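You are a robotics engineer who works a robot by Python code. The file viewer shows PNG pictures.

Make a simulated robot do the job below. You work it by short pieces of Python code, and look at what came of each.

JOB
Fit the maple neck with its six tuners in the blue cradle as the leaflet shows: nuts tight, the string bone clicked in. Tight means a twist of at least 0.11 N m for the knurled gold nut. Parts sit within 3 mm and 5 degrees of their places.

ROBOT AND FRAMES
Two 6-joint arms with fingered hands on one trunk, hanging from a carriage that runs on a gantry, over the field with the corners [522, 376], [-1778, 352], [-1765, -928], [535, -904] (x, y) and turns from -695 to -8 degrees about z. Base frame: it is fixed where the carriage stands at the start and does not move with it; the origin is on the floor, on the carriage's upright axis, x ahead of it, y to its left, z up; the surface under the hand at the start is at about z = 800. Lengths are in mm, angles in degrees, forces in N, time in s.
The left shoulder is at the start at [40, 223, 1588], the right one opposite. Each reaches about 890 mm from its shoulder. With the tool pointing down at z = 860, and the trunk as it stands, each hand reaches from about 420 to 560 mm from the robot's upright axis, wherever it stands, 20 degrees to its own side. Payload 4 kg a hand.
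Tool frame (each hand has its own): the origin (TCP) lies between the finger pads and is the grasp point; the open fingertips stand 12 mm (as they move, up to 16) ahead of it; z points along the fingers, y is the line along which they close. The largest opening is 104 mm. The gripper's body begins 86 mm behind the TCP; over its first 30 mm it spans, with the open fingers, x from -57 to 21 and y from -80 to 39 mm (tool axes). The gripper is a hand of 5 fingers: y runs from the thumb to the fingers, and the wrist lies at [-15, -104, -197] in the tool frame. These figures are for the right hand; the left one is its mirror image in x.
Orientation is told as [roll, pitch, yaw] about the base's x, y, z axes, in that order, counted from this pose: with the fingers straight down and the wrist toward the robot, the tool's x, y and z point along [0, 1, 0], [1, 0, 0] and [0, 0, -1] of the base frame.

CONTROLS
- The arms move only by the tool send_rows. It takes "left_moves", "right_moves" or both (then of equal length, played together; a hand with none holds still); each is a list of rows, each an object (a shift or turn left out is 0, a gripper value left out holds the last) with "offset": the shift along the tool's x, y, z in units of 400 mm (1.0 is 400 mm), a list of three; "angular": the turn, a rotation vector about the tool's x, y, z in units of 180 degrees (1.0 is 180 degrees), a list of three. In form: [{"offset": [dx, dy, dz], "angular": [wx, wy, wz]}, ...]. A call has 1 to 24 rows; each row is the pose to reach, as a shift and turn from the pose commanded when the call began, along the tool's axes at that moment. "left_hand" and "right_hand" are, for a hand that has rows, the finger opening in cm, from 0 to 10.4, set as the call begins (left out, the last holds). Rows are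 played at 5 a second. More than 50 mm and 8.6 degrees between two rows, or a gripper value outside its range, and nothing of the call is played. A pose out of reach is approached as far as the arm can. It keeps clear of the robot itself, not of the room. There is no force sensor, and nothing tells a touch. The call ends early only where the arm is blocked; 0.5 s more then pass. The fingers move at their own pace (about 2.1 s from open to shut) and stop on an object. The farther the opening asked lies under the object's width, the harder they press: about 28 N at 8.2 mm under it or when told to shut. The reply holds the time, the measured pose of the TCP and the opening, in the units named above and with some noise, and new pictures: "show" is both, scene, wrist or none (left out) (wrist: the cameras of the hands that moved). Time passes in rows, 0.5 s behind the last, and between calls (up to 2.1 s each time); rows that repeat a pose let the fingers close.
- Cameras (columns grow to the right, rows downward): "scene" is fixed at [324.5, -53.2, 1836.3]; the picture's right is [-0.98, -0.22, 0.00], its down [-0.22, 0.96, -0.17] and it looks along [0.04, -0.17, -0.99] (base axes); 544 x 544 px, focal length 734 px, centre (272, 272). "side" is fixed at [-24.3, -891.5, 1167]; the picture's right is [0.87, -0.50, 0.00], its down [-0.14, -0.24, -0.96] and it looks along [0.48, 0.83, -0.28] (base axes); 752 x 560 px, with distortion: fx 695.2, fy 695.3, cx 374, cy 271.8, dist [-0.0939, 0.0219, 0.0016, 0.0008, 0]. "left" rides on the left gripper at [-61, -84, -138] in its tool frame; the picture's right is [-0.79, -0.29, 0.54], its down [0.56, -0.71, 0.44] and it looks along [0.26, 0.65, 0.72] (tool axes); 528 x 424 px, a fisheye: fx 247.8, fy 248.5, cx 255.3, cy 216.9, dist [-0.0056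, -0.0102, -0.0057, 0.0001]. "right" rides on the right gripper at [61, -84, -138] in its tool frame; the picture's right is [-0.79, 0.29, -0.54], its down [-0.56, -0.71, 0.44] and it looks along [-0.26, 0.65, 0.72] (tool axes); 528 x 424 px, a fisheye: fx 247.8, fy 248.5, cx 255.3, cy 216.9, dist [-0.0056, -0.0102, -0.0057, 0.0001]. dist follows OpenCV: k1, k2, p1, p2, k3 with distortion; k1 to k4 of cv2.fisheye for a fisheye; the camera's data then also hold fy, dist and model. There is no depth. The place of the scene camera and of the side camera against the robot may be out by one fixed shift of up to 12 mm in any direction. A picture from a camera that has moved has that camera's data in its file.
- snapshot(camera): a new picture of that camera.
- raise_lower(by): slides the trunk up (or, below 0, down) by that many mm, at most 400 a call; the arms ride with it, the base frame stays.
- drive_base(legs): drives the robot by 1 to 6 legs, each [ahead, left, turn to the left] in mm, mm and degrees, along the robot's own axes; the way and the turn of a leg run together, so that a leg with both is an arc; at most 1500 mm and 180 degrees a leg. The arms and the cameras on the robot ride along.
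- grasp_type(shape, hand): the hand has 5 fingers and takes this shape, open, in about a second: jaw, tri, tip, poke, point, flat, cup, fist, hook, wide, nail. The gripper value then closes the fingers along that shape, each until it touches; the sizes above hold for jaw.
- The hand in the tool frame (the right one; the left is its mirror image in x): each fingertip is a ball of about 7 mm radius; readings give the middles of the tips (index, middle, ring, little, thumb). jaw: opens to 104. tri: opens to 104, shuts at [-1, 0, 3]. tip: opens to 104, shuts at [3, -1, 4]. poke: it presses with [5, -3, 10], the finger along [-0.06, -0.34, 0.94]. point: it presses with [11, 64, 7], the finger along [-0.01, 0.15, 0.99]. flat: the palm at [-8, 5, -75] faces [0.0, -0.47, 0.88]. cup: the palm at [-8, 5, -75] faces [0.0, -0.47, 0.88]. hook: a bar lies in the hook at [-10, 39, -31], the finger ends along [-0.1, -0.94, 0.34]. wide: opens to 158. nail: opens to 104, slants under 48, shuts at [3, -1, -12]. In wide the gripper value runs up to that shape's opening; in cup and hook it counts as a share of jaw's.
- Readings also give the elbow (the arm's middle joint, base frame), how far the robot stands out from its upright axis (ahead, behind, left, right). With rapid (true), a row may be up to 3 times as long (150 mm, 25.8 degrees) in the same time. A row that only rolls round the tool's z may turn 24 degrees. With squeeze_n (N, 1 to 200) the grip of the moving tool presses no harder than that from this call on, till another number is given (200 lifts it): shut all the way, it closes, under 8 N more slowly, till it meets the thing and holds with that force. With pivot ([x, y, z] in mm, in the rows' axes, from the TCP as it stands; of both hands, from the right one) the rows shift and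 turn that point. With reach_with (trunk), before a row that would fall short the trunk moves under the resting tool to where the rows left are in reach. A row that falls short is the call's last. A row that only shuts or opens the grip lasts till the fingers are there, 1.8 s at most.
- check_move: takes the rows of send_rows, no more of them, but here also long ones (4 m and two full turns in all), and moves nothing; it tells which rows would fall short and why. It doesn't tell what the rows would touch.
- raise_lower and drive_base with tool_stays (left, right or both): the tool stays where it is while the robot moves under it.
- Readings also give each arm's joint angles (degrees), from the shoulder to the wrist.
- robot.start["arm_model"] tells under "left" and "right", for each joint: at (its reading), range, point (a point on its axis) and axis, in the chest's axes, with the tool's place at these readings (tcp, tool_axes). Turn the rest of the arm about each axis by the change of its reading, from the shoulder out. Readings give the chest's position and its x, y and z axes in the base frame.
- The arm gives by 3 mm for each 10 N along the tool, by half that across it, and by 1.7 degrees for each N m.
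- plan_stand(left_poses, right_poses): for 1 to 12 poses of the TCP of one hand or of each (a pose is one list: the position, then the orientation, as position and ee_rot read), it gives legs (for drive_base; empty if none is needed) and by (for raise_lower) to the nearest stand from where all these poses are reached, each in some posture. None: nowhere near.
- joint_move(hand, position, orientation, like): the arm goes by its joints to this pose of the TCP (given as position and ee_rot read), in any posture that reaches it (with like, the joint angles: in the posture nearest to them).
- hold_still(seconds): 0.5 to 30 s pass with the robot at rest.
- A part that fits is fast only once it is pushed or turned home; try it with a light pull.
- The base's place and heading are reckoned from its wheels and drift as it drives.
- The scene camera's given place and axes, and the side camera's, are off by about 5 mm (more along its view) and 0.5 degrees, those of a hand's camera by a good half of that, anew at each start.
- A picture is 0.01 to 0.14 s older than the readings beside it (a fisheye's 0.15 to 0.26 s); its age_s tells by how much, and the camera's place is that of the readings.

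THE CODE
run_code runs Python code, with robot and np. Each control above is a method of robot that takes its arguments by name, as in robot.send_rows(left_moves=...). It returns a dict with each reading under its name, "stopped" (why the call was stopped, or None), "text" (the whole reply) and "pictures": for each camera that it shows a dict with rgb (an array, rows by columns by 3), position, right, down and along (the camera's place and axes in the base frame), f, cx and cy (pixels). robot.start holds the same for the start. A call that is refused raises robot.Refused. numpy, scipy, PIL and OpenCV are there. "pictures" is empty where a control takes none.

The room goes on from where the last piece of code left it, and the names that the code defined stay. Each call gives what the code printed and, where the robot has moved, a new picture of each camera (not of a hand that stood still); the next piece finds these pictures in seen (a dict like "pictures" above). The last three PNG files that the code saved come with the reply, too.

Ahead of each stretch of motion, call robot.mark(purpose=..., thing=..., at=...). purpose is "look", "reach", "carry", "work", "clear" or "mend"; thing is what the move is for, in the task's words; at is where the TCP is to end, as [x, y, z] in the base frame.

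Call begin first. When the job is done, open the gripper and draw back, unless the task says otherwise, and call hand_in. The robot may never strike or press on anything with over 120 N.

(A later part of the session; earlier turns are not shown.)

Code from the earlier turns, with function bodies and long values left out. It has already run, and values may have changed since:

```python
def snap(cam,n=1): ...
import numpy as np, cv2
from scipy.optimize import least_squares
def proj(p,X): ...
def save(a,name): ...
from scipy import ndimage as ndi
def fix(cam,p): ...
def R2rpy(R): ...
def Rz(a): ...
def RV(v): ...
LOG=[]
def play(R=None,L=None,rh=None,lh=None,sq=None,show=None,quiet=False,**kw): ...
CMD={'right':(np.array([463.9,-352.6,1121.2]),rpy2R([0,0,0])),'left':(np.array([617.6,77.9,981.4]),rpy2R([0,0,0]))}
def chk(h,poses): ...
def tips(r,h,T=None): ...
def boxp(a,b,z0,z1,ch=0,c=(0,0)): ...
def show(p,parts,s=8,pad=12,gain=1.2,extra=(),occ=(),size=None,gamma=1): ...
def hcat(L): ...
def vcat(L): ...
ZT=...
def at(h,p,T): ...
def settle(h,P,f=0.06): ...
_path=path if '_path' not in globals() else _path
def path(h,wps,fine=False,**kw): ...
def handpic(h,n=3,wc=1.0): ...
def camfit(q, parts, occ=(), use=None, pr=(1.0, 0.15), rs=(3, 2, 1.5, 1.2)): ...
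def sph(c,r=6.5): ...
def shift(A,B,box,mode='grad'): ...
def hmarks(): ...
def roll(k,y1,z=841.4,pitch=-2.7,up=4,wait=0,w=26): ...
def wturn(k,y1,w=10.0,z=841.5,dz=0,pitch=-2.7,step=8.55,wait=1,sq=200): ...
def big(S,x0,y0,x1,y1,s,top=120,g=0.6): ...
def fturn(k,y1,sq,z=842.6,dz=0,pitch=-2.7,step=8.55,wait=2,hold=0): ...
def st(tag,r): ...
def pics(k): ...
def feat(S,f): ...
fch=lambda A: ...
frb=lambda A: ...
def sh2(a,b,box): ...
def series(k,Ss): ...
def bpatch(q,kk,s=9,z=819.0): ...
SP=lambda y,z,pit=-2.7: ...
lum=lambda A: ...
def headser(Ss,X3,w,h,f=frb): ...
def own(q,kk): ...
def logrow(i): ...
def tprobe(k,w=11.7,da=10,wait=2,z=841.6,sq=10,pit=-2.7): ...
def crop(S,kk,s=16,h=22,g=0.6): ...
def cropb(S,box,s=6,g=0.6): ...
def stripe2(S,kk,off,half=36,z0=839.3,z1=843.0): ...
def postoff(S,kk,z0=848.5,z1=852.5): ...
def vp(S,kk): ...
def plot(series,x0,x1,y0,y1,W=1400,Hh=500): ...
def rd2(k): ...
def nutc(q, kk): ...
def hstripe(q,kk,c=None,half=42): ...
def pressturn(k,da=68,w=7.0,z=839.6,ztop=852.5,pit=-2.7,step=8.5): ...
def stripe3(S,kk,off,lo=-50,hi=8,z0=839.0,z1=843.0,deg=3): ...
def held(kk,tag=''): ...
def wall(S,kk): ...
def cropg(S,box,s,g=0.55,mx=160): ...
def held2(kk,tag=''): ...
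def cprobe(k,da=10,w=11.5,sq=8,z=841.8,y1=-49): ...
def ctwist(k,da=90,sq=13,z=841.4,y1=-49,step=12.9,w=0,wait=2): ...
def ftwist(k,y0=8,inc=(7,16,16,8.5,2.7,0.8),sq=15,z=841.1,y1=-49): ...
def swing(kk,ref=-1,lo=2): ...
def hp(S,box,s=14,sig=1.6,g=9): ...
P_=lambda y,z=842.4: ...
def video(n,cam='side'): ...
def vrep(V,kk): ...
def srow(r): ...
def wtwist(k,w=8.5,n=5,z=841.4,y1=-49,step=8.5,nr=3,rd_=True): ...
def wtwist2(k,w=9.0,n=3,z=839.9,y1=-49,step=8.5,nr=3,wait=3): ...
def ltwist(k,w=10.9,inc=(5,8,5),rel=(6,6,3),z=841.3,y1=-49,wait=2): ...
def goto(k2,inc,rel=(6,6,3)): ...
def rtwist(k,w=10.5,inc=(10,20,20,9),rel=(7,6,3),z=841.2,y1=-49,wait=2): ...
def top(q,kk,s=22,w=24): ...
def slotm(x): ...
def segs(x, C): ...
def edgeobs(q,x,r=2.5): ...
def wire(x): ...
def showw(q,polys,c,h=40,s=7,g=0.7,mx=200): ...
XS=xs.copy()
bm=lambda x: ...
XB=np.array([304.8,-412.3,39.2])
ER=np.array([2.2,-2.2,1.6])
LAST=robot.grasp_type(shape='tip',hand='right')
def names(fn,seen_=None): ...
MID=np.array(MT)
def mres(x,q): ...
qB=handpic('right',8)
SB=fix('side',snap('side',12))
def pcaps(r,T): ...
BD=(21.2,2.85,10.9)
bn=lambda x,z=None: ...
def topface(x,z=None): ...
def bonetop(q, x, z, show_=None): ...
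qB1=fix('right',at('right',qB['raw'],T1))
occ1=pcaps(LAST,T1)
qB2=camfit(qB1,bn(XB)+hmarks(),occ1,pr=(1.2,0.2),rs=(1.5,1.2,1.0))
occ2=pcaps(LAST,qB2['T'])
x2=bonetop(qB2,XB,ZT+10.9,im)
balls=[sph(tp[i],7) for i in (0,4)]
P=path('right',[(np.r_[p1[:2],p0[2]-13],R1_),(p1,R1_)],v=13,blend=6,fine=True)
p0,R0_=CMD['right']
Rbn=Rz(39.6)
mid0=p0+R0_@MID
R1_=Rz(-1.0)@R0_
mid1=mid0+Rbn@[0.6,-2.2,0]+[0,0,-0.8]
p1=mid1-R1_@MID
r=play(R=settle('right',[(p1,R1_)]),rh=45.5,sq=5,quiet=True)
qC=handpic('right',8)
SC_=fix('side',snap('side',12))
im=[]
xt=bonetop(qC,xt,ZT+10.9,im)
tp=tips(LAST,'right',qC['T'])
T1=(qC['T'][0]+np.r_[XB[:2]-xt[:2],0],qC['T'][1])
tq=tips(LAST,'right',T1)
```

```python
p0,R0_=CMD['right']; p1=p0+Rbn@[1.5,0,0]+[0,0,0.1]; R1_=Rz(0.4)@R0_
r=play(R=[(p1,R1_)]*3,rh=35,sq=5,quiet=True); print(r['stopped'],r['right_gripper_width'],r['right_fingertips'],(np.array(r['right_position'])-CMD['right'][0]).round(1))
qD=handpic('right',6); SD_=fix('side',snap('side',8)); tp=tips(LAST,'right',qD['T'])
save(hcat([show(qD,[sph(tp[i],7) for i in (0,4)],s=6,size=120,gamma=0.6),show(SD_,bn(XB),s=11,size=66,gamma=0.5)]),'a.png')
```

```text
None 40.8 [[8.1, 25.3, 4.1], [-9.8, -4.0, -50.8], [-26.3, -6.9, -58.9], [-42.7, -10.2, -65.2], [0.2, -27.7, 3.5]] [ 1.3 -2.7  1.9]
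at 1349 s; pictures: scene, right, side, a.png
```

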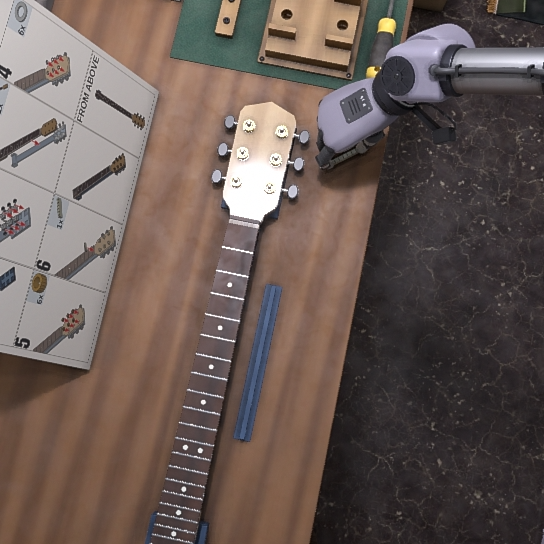

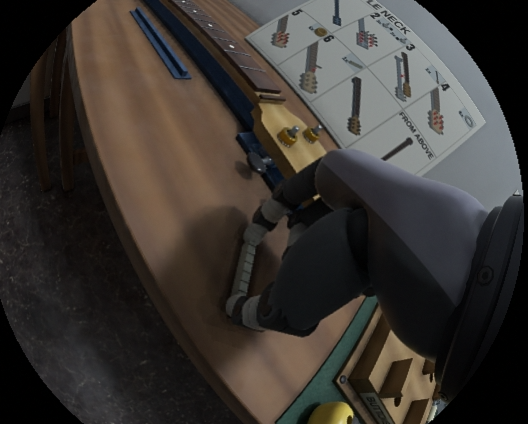

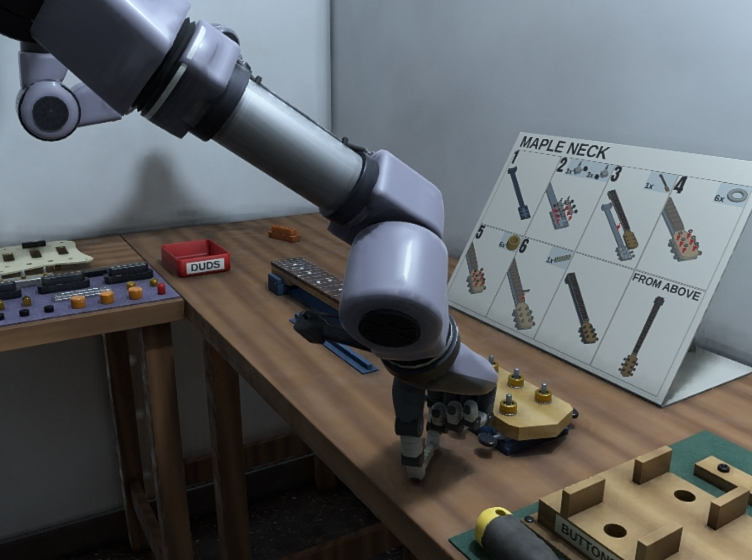

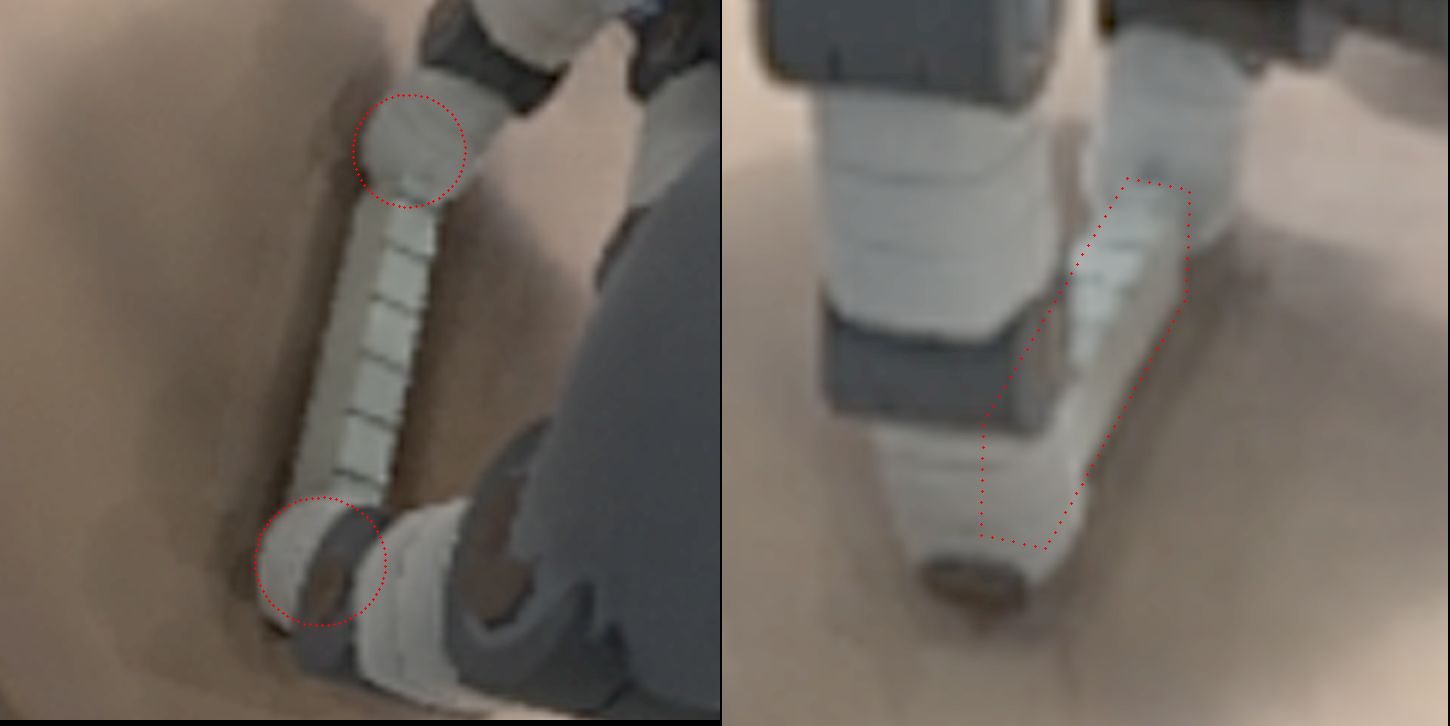

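```python
p0,R0_=CMD['right']; MID=np.array([4.15,-1.2,3.8]); SLOT=np.array([XS[0],XS[1]-XS[6]/2,XS[5]]); print(SLOT)
Rs=Rz(XS[2]-39.7)@R0_; ph_=np.r_[SLOT[:2],861.0]-Rs@MID-ER
robot.mark(purpose='carry',thing='string bone',at=(np.r_[SLOT[:2],848.4]-Rs@MID).tolist())
P=[(p0+[0,0,4],R0_),(p0+[0,0,14],R0_)]
P+=path('right',[(np.r_[p0[:2]+[4,5],868],Rz(-3)@R0_),(np.array([350,-358,884.]),Rz(-17)@R0_),(np.r_[ph_[:2]+[-6,-7],881],Rs),(ph_,Rs)],start=P[-1],v=26,w=6,blend=16,fine=True)
for p,R_ in P: print(p.round(1),R2rpy(R_).round(1))
c=chk('right',P); print(c); assert 'every row' in c
r=play(R=P,quiet=True); print(r['stopped'],r['right_gripper_width'],r['right_fingertips'],(np.array(r['right_position'])-CMD['right'][0]).round(1),r['right_ee_rot'],r['right_joint angles'])
qE=handpic('right',10); SE=fix('side',snap('side',16)); tp=tips(LAST,'right',qE['T']); print('tcp-cmd',(qE['T'][0]-CMD['right'][0]).round(2))
save(hcat([showw(qE,wire(XS),tp[[0,4]].mean(0)-[0,0,8],h=62,s=6,mx=170),showw(SE,wire(XS),tp[[0,4]].mean(0)-[0,0,8],h=38,s=10,mx=170)]),'a.png')
```

```text
[ 421.64 -275.48  840.75]
[ 305.6 -413.1  815.2] [ 0.2 -1.  31.8]
[ 305.6 -413.1  825.2] [ 0.2 -1.  31.8]
[ 306.9 -411.5  838.9] [ 0.2 -1.  30.9]
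[ 309.7 -408.   863.2] [ 0.2 -1.  29. ]
[ 321.9 -392.8  872.9] [ 0.2 -1.  24.6]
[ 337.2 -373.8  879. ] [ 0.2 -1.  19.3]
[ 352.4 -355.3  883.6] [ 0.2 -1.  14. ]
[ 368.6 -336.7  883.1] [ 0.2 -1.   8.4]
[ 385.2 -317.6  882.4] [ 0.2 -1.   2.6]
[ 401.4 -299.   881.6] [ 0.2 -1.  -3.1]
[ 415.7 -282.6  875.2] [ 0.2 -1.  -7.4]
[ 419.9 -277.7  863.5] [ 0.2 -1.  -7.5]
[ 420.  -277.6  863.2] [ 0.2 -1.  -7.5]
every row is in reach
None 40.3 [[8.1, 25.3, 4.1], [-10.0, -2.2, -56.5], [-27.4, -5.2, -64.5], [-42.9, -8.1, -68.7], [0.2, -27.7, 3.5]] [ 2.4 -2.  -0.4] [-0.2, -0.9, -7.7] [-21.6, 17.1, 0.0, 102.0, 5.7, -42.9, 16.5]
tcp-cmd [ 1.43 -1.15 -0.03]
at 1352 s; pictures: scene, right, side, a.png
```

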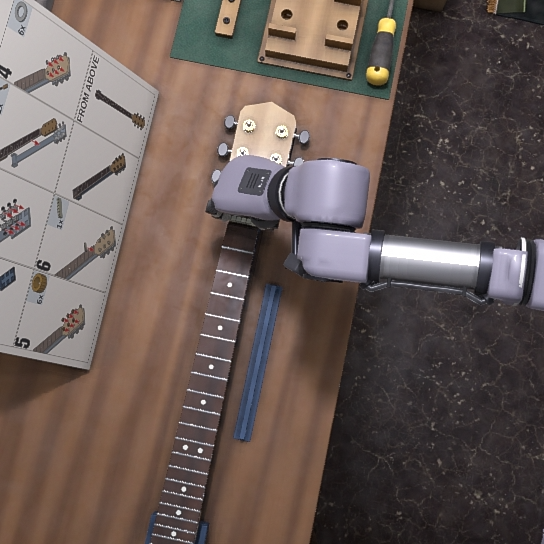

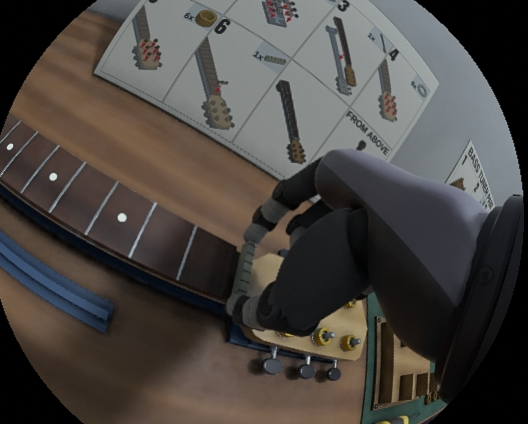

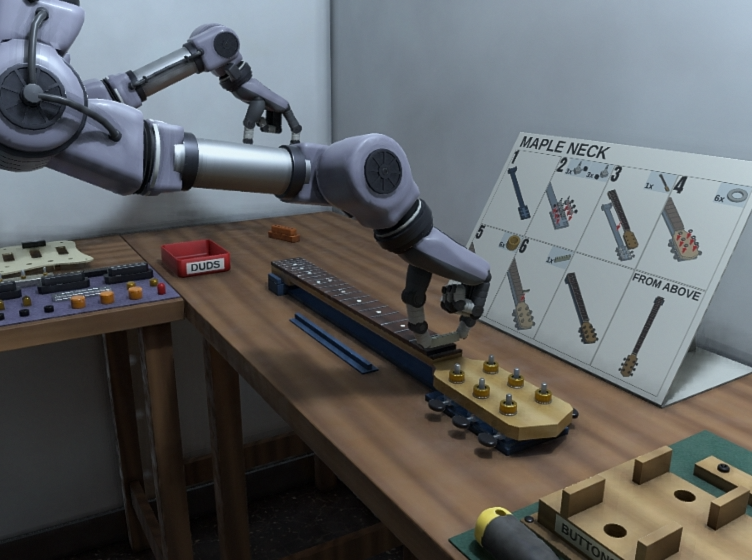

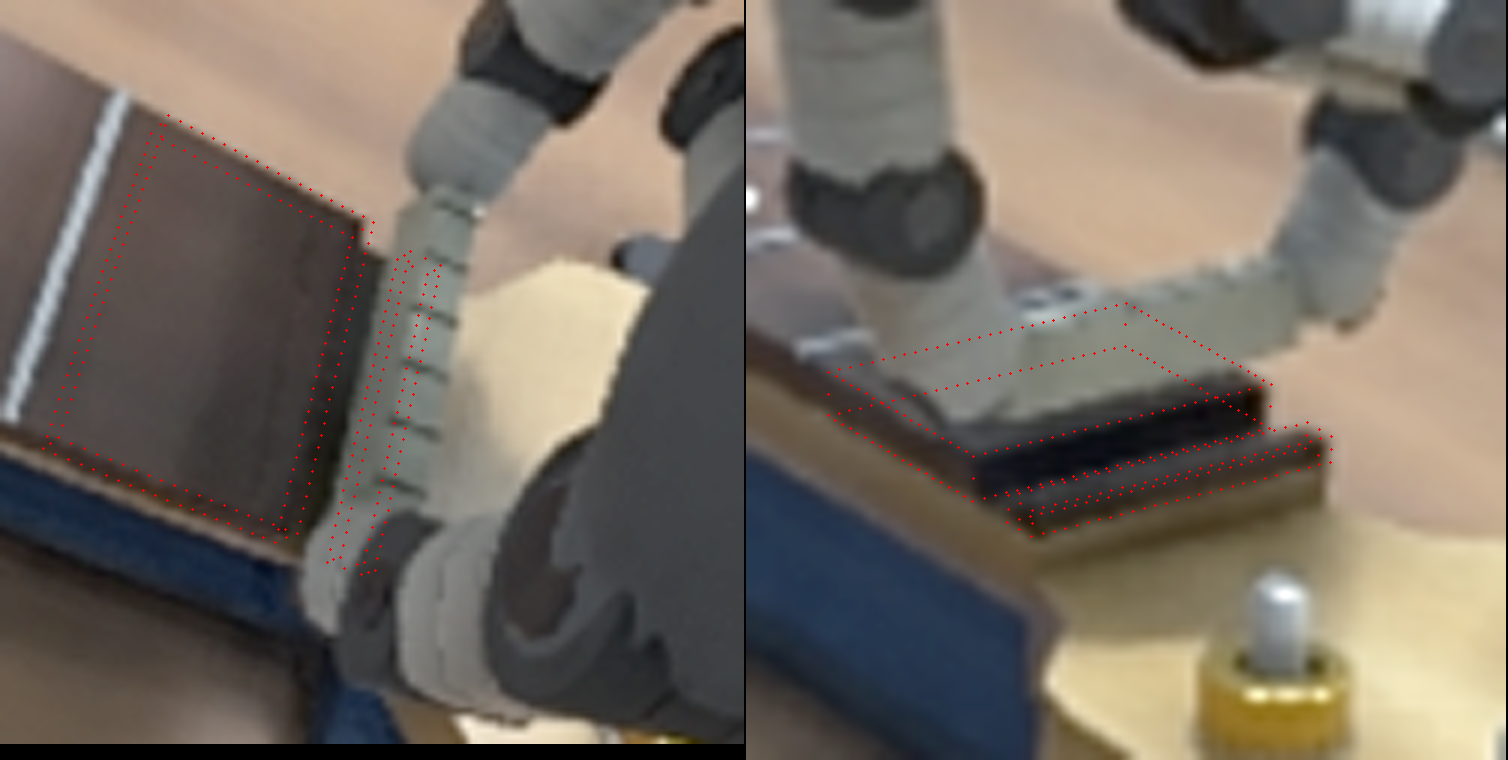

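```python
print('bone in hand, image shift',shift(qD,qE,(236,244,256,292)),shift(qD,qE,(240,242,256,264)),shift(qD,qE,(234,270,252,292)))
occ=pcaps(LAST,qE['T']); tp=tips(LAST,'right',qE['T']); occb=occ+[('c',tp[0]-[0,0,2.5],tp[4]-[0,0,2.5],7.5)]
def fbm(x,L=34):
    xc,ye,a,hw,zt,zf,gap,lw,zl=x; return [np.array([[sx*(hw+0.012*y),y,z] for sx in(-1,1) for y in(0,150) for z in(zf,zt)])@Rz(a).T+[xc,ye,0]]
Lm=hmarks()
qE2=camfit(qE,Lm+fbm(XS),occb+[('c',np.array([422,-120,846.]),np.array([422,-100,846.]),35)],pr=(2,0.2),rs=(2.5,2,1.5,1.2))
tp=tips(LAST,'right',qE2['T']); print('tips - slot',((tp[[0,4]]-SLOT)@Rz(XS[2])).round(2))
def b6(x): return [boxp(21.1,2.92,0,10.9)@(Rz(x[3])@RV([x[4],x[5],0])).T+x[:3]]
def wire6(x):
    P=np.array([[a*21.1,b*2.92,c] for a in(-1,1) for b in(-1,1) for c in(0,10.9)])@(Rz(x[3])@RV([x[4],x[5],0])).T+x[:3]
    G=[np.array([[g,-2.92,10.9],[g,2.92,10.9]])@(Rz(x[3])@RV([x[4],x[5],0])).T+x[:3] for g in np.linspace(-17.5,17.5,6)]
    return [P[[a,b]] for a,b in [(0,1),(2,3),(4,5),(6,7),(0,2),(1,3),(4,6),(5,7),(0,4),(1,5),(2,6),(3,7)]]+G
mid=tp[[0,4]].mean(0); d=tp[0]-tp[4]; x6=np.r_[mid-[0,0,7.7],np.degrees(np.arctan2(d[1],d[0])),0,0]; print(x6)
save(hcat([showw(qE2,wire6(x6),mid-[0,0,4],h=42,s=9,mx=150),showw(SE,wire6(x6),mid-[0,0,4],h=30,s=13,mx=150)]),'a.png')
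save(show(qE2,Lm+fbm(XS),s=4,size=260,occ=occb,gamma=0.7),'b.png')
```

```text
bone in hand, image shift (array([ 0.7 , -0.02]), np.float32(0.29)) (array([2.42, 1.17]), np.float32(0.37)) (array([ 0.49, -0.31]), np.float32(0.49))
camfit [ 1.56 -0.83 -0.54  0.15  0.25 -0.58] [0.13 0.46 0.3  0.14 0.18 0.07] 0.76 tcp-cmd [ 2.99 -1.98 -0.58]
tips - slot [[ 27.62   0.15  18.11]
 [-25.97   0.27  18.03]]
[ 422.46 -275.26  851.12    0.25    0.      0.  ]
at 1352 s; pictures: a.png, b.png
```

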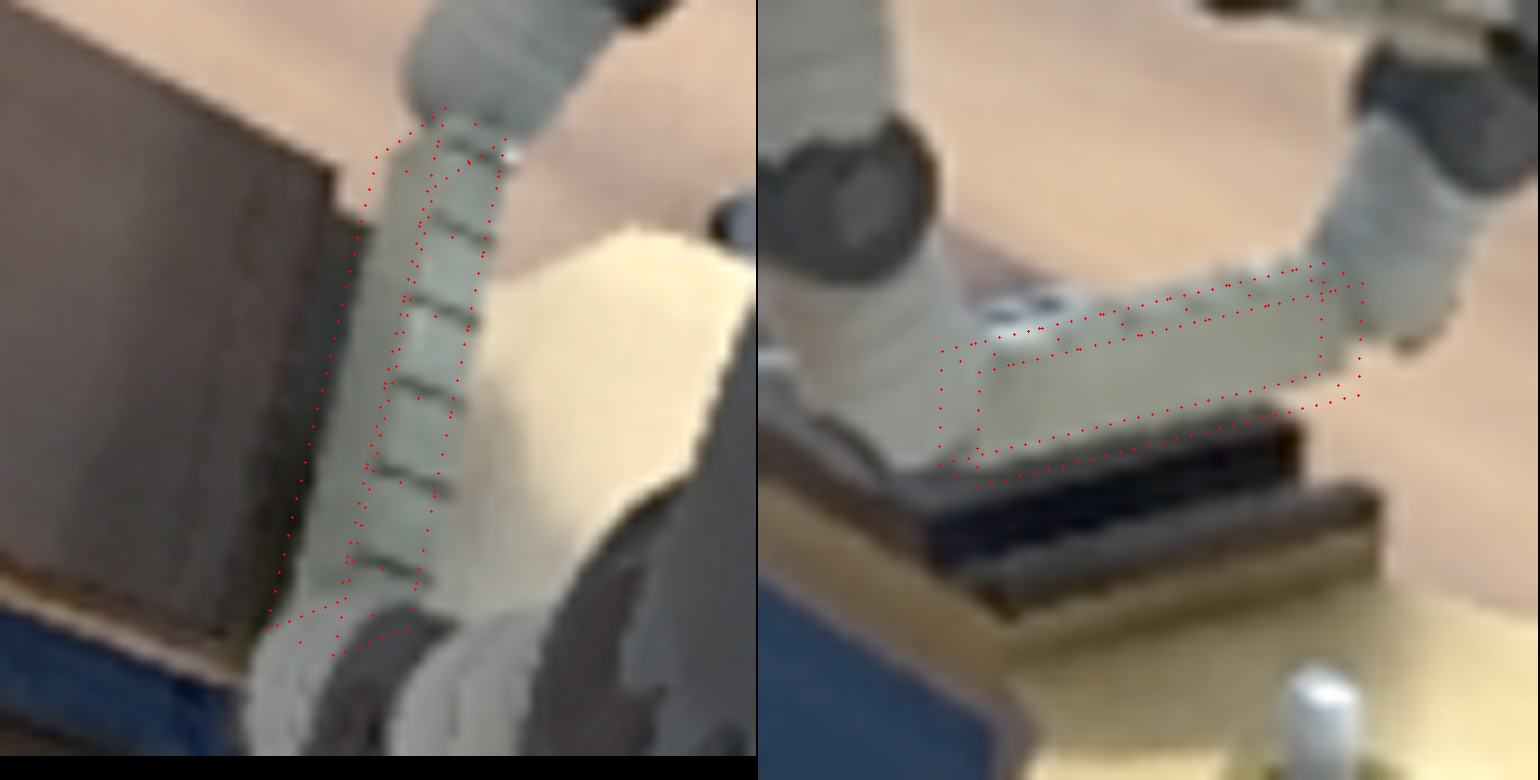

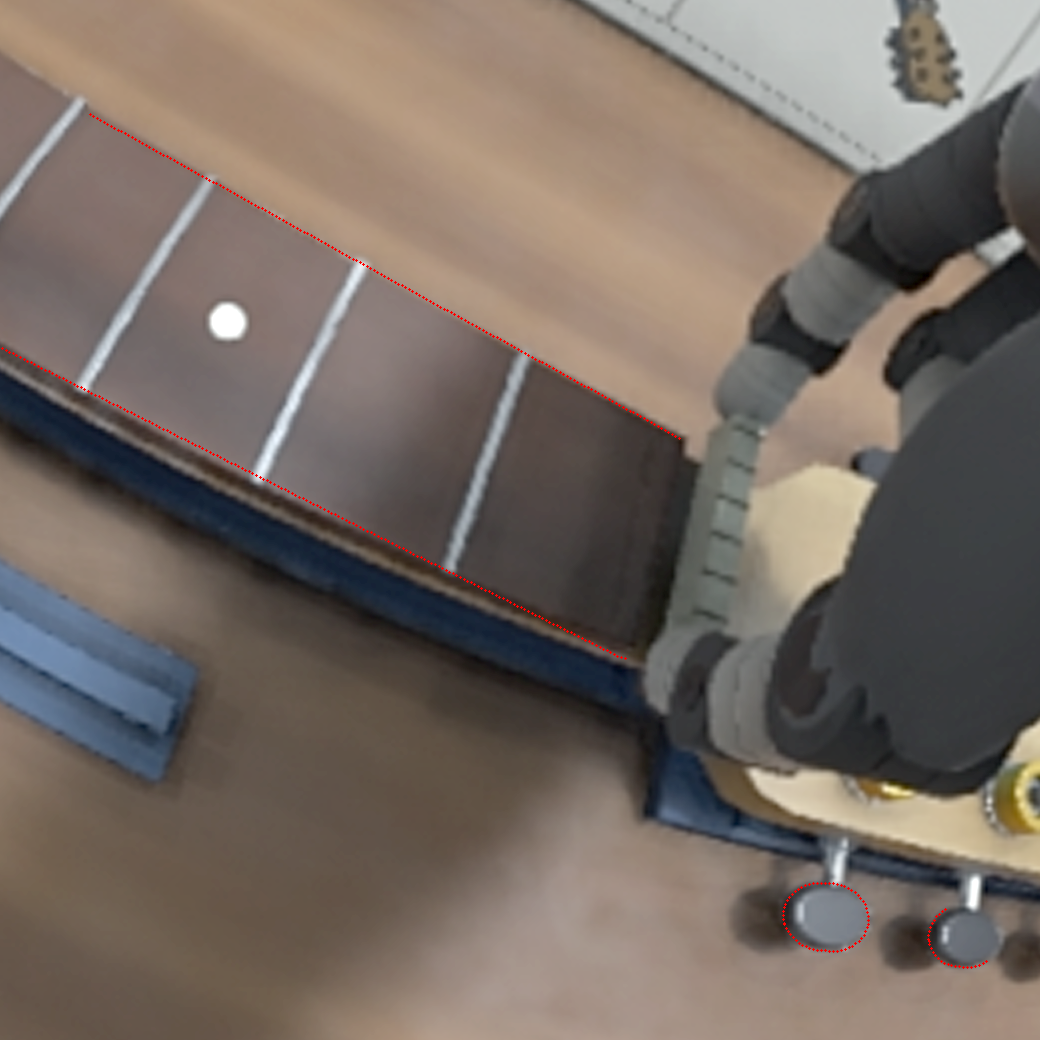

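```python
def bR(x): return Rz(x[3])@RV([x[4],x[5],0])
BL,BW,BH=21.1,2.95,10.9
def bseg(x,a,b): return (bR(x)@np.array(a,float)+x[:3],bR(x)@np.array(b,float)+x[:3])
def sseg(a,b,X=None):
    X=XS if X is None else X; o=np.array([X[0],X[1],0]); return (Rz(X[2])@np.array(a,float)+o,Rz(X[2])@np.array(b,float)+o)
def findedge(q,seg,sign,r=2.2,mode='e',step=2.5,ch=None):
    # sign: +1 if the picture gets brighter along the normal (left of the segment's direction), 0 any; mode 'l' is a dark line
    A=q['rgb'].astype(float); Y=np.log(A.sum(-1)+15) if ch is None else ch(A); p0,p1=seg; n=max(2,int(np.linalg.norm(p1-p0)/step)+1); O=[]
    for f in np.linspace(0,1,n):
        P=p0+(p1-p0)*f; u=proj(q,np.array([P,P+(p1-p0)*0.01])); t=u[1]-u[0]; t/=np.linalg.norm(t); nn=np.array([-t[1],t[0]]); s=np.arange(-r,r+.01,0.1)
        v=np.mean([ndi.map_coordinates(Y,[(u[0,1]+nn[1]*s+t[1]*d),(u[0,0]+nn[0]*s+t[0]*d)],order=3) for d in(-1,0,1)],0)
        if mode=='l': g=-v+v.mean()
        else:
            v=np.exp(v) if ch is None else v; g=np.gradient(v); g=np.abs(g) if sign==0 else g*sign
        i=g.argmax()
        if 1<i<len(s)-2: O.append((f,u[0]+nn*s[i],nn))
    return O
blue=lambda A:A[...,2]/(A.sum(-1)+20)
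hw=XS[3]; zt,zf,gap,lw,zl=XS[4:9]
def items(x):
    H=[('b',bseg(x,(-14,BW,0),(14,BW,0)),0,'e',None),('b',bseg(x,(-12,-BW,BH),(16,-BW,BH)),0,'e',None)]
    H+=[('b',bseg(x,(g,-1.8,BH-0.4),(g,1.8,BH-0.4)),0,'l',None) for g in(-17.5,-10.5,-3.5,3.5,10.5)]
    H+=[('s',sseg((hw+.02,2,zt),(hw+0.5,40,zt)),0,'e',None),('s',sseg((-18,0,zt),(18,0,zt)),0,'e',None),('s',sseg((-hw-.05,4,zf),(-hw-0.5,40,zf)),0,'e',None)]
    S=[('b',bseg(x,(-17,-BW,0),(12,-BW,0)),0,'e',None),('b',bseg(x,(BL,-BW,0.7),(BL,-BW,2.7)),0,'e',None),('b',bseg(x,(-3,BW,BH),(17,BW,BH)),0,'e',None)]
    S+=[('s',sseg((-18,0,zt),(16,0,zt)),0,'e',None),('s',sseg((hw,0,zt-1.2),(hw,0,zt-3.5)),0,'e',None),('s',sseg((hw,-gap-lw,zl-1),(hw,-gap-lw,zf-4)),0,'e',None),('s',sseg((-18,-gap-lw,zf),(18,-gap-lw,zf)),0,'e',None),('s',sseg((-18,-gap-lw,zl),(18,-gap-lw,zl)),0,'e',None)]
    return H,S
def bonefit(q,Sv,x0,skipH=(),skipS=(),pr=(2,2,2,2,5,2),name='a.png'):
    z=np.r_[x0,np.zeros(6)]
    for r_ in(2.2,1.5,1.2):
        H,S=items(z[:6]); obs=[]
        for vi,(v,L,sk) in enumerate(((q,H,skipH),(Sv,S,skipS))):
            d=z[6+3*vi:9+3*vi]
            for j,(kind,seg,sg,mode,ch) in enumerate(L):
                if j not in sk: obs.append((vi,j,findedge(v,(seg[0]+d,seg[1]+d),sg,r_ if (vi,j)!=(0,8) else 1.0,mode,ch=ch)))
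        def f(z,split=False):
            LL=items(z[:6]); o=[]
            for vi,j,O in obs:
                if not O: o.append(np.zeros(0)); continue
                seg=LL[vi][j][1]; P=np.array([seg[0]+(seg[1]-seg[0])*a[0] for a in O])+z[6+3*vi:9+3*vi]; u=proj((q,Sv)[vi],P)
                o.append(((u-np.array([a[1] for a in O]))*np.array([a[2] for a in O])).sum(1)/(0.25*np.sqrt(max(1,len(O)/3))))
            if split: return o
            return np.r_[np.concatenate(o),(z[:6]-x0)/np.array(pr),z[6:9]/0.5,z[9:12]/0.4]
        s=least_squares(f,z,loss='soft_l1'); z=s.x
    sd=np.sqrt(np.diag(np.linalg.inv(s.jac.T@s.jac))); rel=(z[:3]-SLOT)@Rz(XS[2])
    print('bone - slot',rel.round(2),'yaw %.2f roll %.1f pitch %.2f'%(z[3]-XS[2],z[4],z[5]),'sd',sd[:6].round(2),'shifts',z[6:].round(2))
    print('  res',[(('H','S')[vi]+str(j),round(float(o.mean()*0.25*np.sqrt(max(1,len(o)/3))),2)) for (vi,j,O),o in zip(obs,f(z,True)) if len(o)])
    if name: save(hcat([showw(q,[P+z[6:9] for P in wire6(z[:6])+wire(XS)[:12]],z[:3]+[0,0,4],h=42,s=9,mx=150),showw(Sv,[P+z[9:12] for P in wire6(z[:6])+wire(XS)],z[:3]+[0,0,2],h=30,s=13,mx=150)]),name)
    return z
z6=bonefit(qE2,SE,np.array([421.7,-275.5,852.3,0.25,0,0]))
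```

```text
bone - slot [-0.09 -0.23 12.21] yaw 0.09 roll -4.2 pitch 2.37 sd [0.21 0.18 0.17 0.52 1.15 0.59] shifts [-1.69  1.82  4.08 -0.3   0.15 -0.08]
  res [('H0', -0.07), ('H1', 0.02), ('H2', -0.16), ('H3', -0.05), ('H4', -0.05), ('H5', 0.1), ('H6', 0.05), ('H7', -0.25), ('H8', 0.1), ('H9', 0.34), ('S0', -0.01), ('S1', 0.42), ('S2', -0.06), ('S3', 0.1), ('S4', 0.05), ('S5', 0.07), ('S6', -0.12), ('S7', 0.13)]
at 1352 s; pictures: a.png
```

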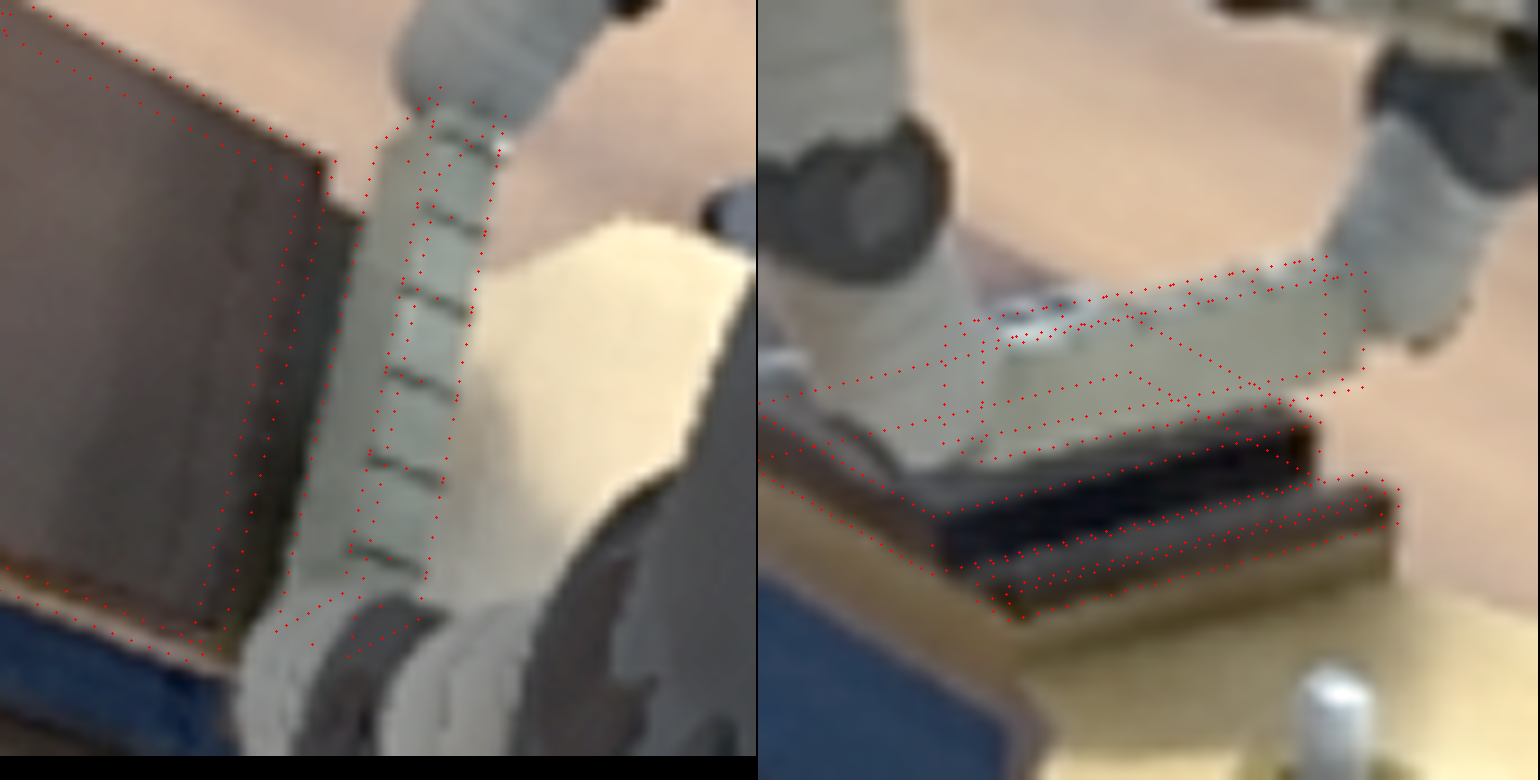

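```python
def bonefit(q,Sv,x0,skipH=(),skipS=(),pr=(2,2,2,2,5,2),name='a.png'):
    z=np.r_[x0,np.zeros(4)]; bas=[]
    for v in(q,Sv):
        d=SLOT-np.array(v['position']); d/=np.linalg.norm(d); a=np.cross(d,[0,0,1.]); a/=np.linalg.norm(a); bas.append(np.array([a,np.cross(d,a)]))
    D=lambda z,vi:z[6+2*vi:8+2*vi]@bas[vi]
    for r_ in(2.2,1.5,1.2):
        H,S=items(z[:6]); obs=[]
        for vi,(v,L,sk) in enumerate(((q,H,skipH),(Sv,S,skipS))):
            d=D(z,vi)
            for j,(kind,seg,sg,mode,ch) in enumerate(L):
                if j not in sk: obs.append((vi,j,findedge(v,(seg[0]+d,seg[1]+d),sg,r_ if (vi,j)!=(0,8) else 1.3,mode,ch=ch)))
        def f(z,split=False):
            LL=items(z[:6]); o=[]
            for vi,j,O in obs:
                if not O: o.append(np.zeros(0)); continue
                seg=LL[vi][j][1]; P=np.array([seg[0]+(seg[1]-seg[0])*a[0] for a in O])+D(z,vi); u=proj((q,Sv)[vi],P)
                o.append(((u-np.array([a[1] for a in O]))*np.array([a[2] for a in O])).sum(1)/(0.3*np.sqrt(max(1,len(O)/2))))
            if split: return o
            return np.r_[np.concatenate(o),(z[:6]-x0)/np.array(pr),z[6:]/0.4]
        s=least_squares(f,z); z=s.x
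    sd=np.sqrt(np.diag(np.linalg.inv(s.jac.T@s.jac))); rel=(z[:3]-SLOT)@Rz(XS[2])
    print('bone - slot',rel.round(2),'yaw %.2f roll %.1f pitch %.2f'%(z[3]-XS[2],z[4],z[5]),'sd',sd[:6].round(2),'shifts',D(z,0).round(2),D(z,1).round(2))
    print('  res',[(('H','S')[vi]+str(j),round(float(o.mean()*0.3*np.sqrt(max(1,len(o)/2))),2)) for (vi,j,O),o in zip(obs,f(z,True)) if len(o)])
    if name: save(hcat([showw(q,[P+D(z,0) for P in wire6(z[:6])+wire(XS)[:12]],z[:3]+[0,0,4],h=42,s=9,mx=150),showw(Sv,[P+D(z,1) for P in wire6(z[:6])+wire(XS)],z[:3]+[0,0,2],h=30,s=13,mx=150)]),name)
    return z
z6=bonefit(qE2,SE,np.array([421.7,-275.5,852.3,0.25,0,0]),skipH=(9,),pr=(2,2,2,2,4,1))
# the same edges in the picture on the table, for the roll
tpD=tips(LOG[-2][1],'right',qD['T']); 
def inhandfit(q,T):
    F=np.array(LAST['right_fingertips']); tp=T[0]+F@T[1].T; mid=tp[[0,4]].mean(0); d=tp[0]-tp[4]; x0=np.r_[mid-[0,0,7.0],np.degrees(np.arctan2(d[1],d[0])),0,0]; x=x0.copy()
    for r_ in(2.4,1.5):
        H=items(x)[0][:7]; obs=[(j,findedge(q,h[1],0,r_,h[3])) for j,h in enumerate(H)]
        def f(x):
            L=items(x)[0]; return np.r_[np.concatenate([((proj(q,np.array([L[j][1][0]+(L[j][1][1]-L[j][1][0])*a[0] for a in O]))-np.array([a[1] for a in O]))*np.array([a[2] for a in O])).sum(1)/0.4 for j,O in obs if O]),(x-x0)/[3,3,0.01,3,10,0.01]]
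        x=least_squares(f,x).x
    print('in hand: offset',((x[:3]-x0[:3])@Rz(x0[3])).round(2),'yaw %.2f roll %.1f'%(x[3]-x0[3],x[4]))
inhandfit(qD,qD['T']); inhandfit(qE2,qE2['T'])
```

```text
bone - slot [-0.25 -0.25 12.27] yaw 0.49 roll -2.2 pitch 0.49 sd [0.22 0.21 0.2  0.64 1.39 0.54] shifts [0.79 0.21 0.27] [-0.27  0.15 -0.09]
  res [('H0', -0.07), ('H1', 0.03), ('H2', 0.13), ('H3', 0.05), ('H4', -0.13), ('H5', -0.06), ('H6', -0.09), ('H7', -0.07), ('H8', 0.1), ('S0', 0.11), ('S1', 0.18), ('S2', -0.25), ('S3', 0.08), ('S4', -0.0), ('S5', 0.08), ('S6', -0.11), ('S7', 0.14)]
in hand: offset [ 0.31 -0.92  0.  ] yaw 0.06 roll -0.8
in hand: offset [ 0.57 -0.97  0.  ] yaw 0.64 roll -2.1
at 1352 s; pictures: a.png
```

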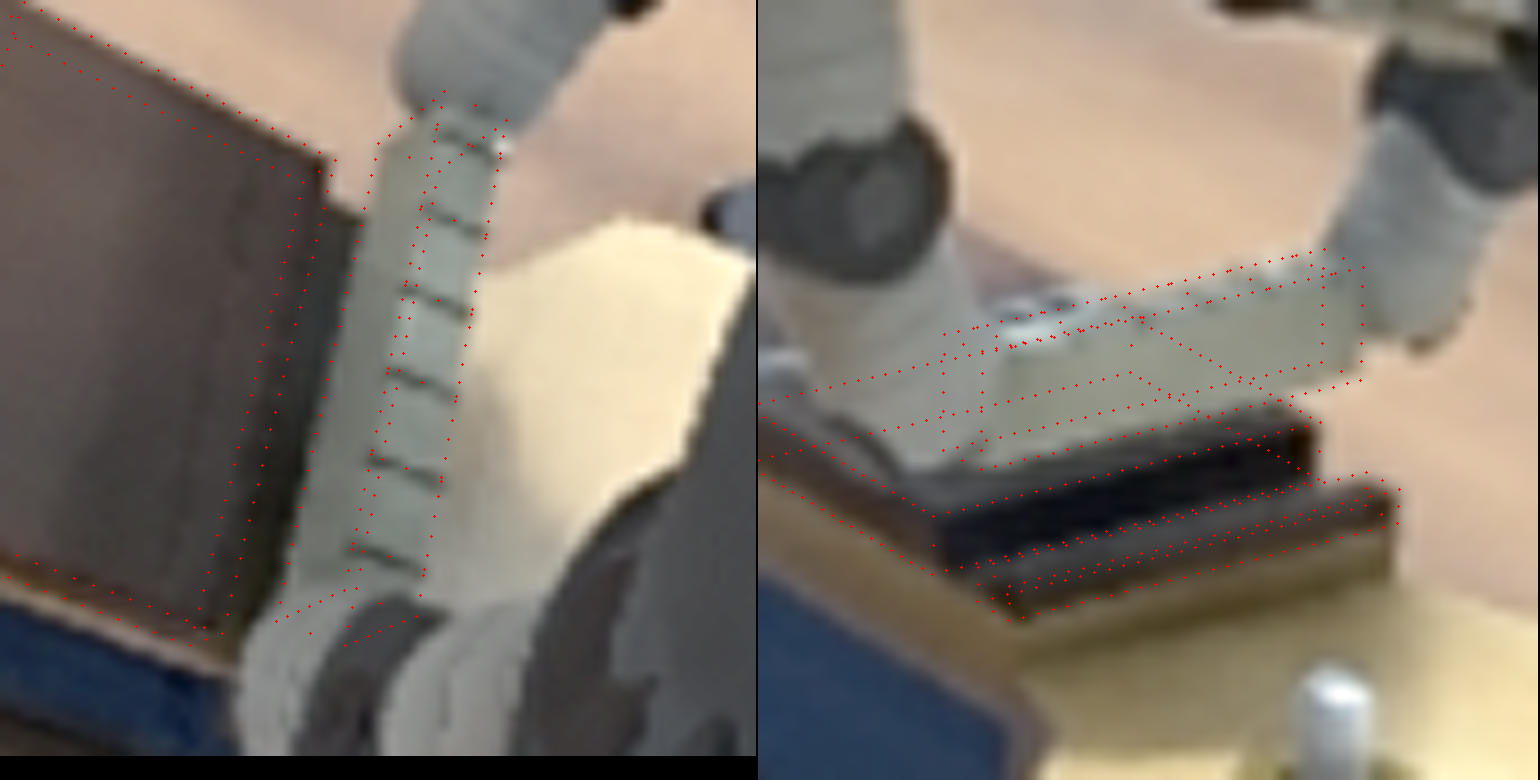

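```python
p0,R0_=CMD['right']; mid0=p0+R0_@MID; R1_=Rz(-0.35)@R0_; p1=mid0+[0.2,0,-7.7]-R1_@MID
r=play(R=settle('right',[((p0+p1)/2+[0,0,-0.8],R1_),(p1,R1_)]),quiet=True); print(r['stopped'],r['right_gripper_width'],r['right_fingertips'],(np.array(r['right_position'])-CMD['right'][0]).round(1),r['right_ee_rot'])
def bonelook(x0,**kw):
    q=handpic('right',10); Sv=fix('side',snap('side',16)); occ=pcaps(LAST,q['T']); tp=tips(LAST,'right',q['T']); occb=occ+[('c',tp[0]-[0,0,2.5],tp[4]-[0,0,2.5],7.5)]
    T1=(CMD['right'][0]+[3.0,-2.0,-0.5],Rz(-0.5)@q['T'][1]); q1=fix('right',at('right',q['raw'],T1)); q1.update(T=T1,raw=q['raw'],h='right')
    q2=camfit(q1,Lm+fbm(XS),occb+[('c',np.array([422,-120,846.]),np.array([422,-100,846.]),35)],pr=(1.5,0.2),rs=(2.5,2,1.5,1.2))
    z=bonefit(q2,Sv,np.array(x0,float),**kw); return q2,Sv,z
qF,SF,z7=bonelook(np.r_[z6[:3]+[0.2,0,-7.7],0.5,-2,0.4],skipH=(9,),skipS=(3,),pr=(1.5,1.5,1.5,1,3,1))
```

```text
None 40.3 [[8.1, 25.3, 4.1], [-10.0, -2.2, -56.5], [-27.4, -5.2, -64.5], [-42.9, -8.1, -68.7], [0.2, -27.7, 3.5]] [ 0.4 -1.8  0.6] [-0.2, -1.0, -7.7]
camfit [ 0.52  0.73 -1.17 -0.4   0.3  -0.28] [0.12 0.47 0.29 0.15 0.18 0.08] 0.79 tcp-cmd [ 3.52 -1.27 -1.67]
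bone - slot [-0.1   0.25  4.52] yaw 0.30 roll -3.1 pitch 0.89 sd [0.22 0.2  0.21 0.57 1.33 0.53] shifts [0.81 0.68 0.07] [-0.1   0.3   0.44]
  res [('H0', -0.06), ('H1', 0.02), ('H2', 0.03), ('H3', -0.02), ('H4', -0.07), ('H5', -0.02), ('H6', -0.02), ('H7', -0.07), ('H8', 0.19), ('S0', 0.1), ('S1', 0.21), ('S2', -0.23), ('S4', 0.15), ('S5', 0.03), ('S6', -0.57), ('S7', 0.87)]
at 1352 s; pictures: scene, right, side, a.png
```

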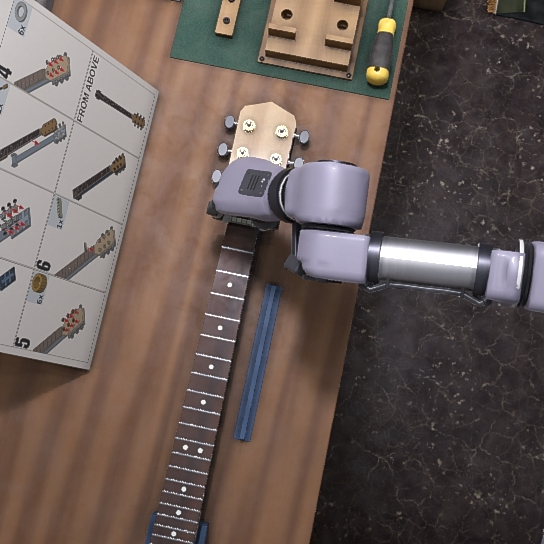

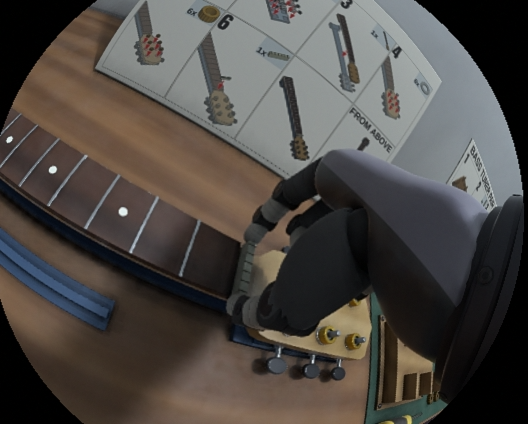

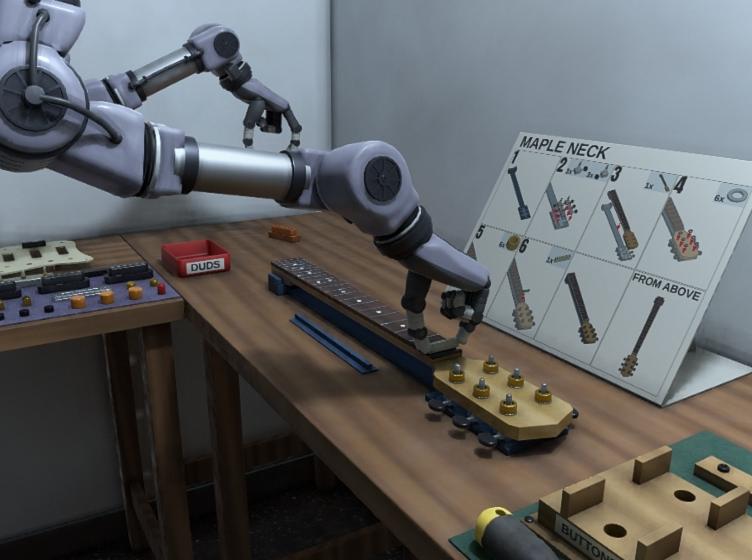

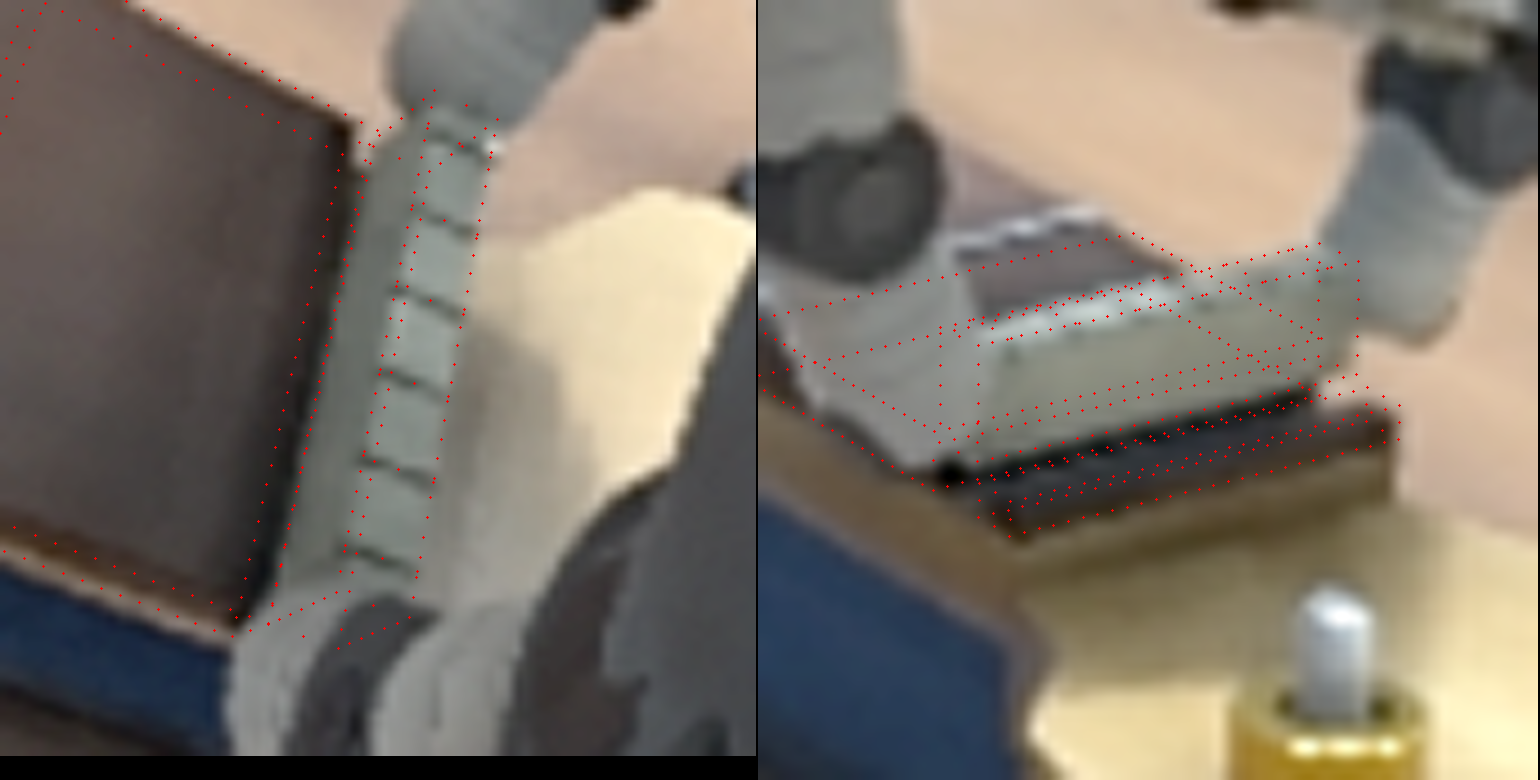

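```python
import inspect
q,Sv,z=bonelook(z7[:6],skipH=(9,),skipS=(3,))
print(z)
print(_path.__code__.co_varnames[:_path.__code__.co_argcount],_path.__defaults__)
from PIL import Image
Image.fromarray(np.clip(q['raw']['rgb'],0,255).astype(np.uint8)).resize((1056,848),Image.LANCZOS).save('b.png')
```

```text
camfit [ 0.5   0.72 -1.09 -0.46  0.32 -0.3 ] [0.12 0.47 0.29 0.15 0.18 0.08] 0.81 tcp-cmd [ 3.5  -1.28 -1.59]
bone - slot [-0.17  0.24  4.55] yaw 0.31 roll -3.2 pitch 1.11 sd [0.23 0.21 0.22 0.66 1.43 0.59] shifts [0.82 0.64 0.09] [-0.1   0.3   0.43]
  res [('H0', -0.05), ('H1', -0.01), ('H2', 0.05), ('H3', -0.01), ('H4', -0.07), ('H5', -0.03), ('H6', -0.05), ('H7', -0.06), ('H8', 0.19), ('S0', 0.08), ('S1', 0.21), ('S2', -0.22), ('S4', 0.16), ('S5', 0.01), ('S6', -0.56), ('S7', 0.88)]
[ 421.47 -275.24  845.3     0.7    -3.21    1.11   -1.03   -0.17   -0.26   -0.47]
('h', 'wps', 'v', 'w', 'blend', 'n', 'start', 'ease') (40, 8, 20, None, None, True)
at 1352 s; pictures: a.png, b.png
```

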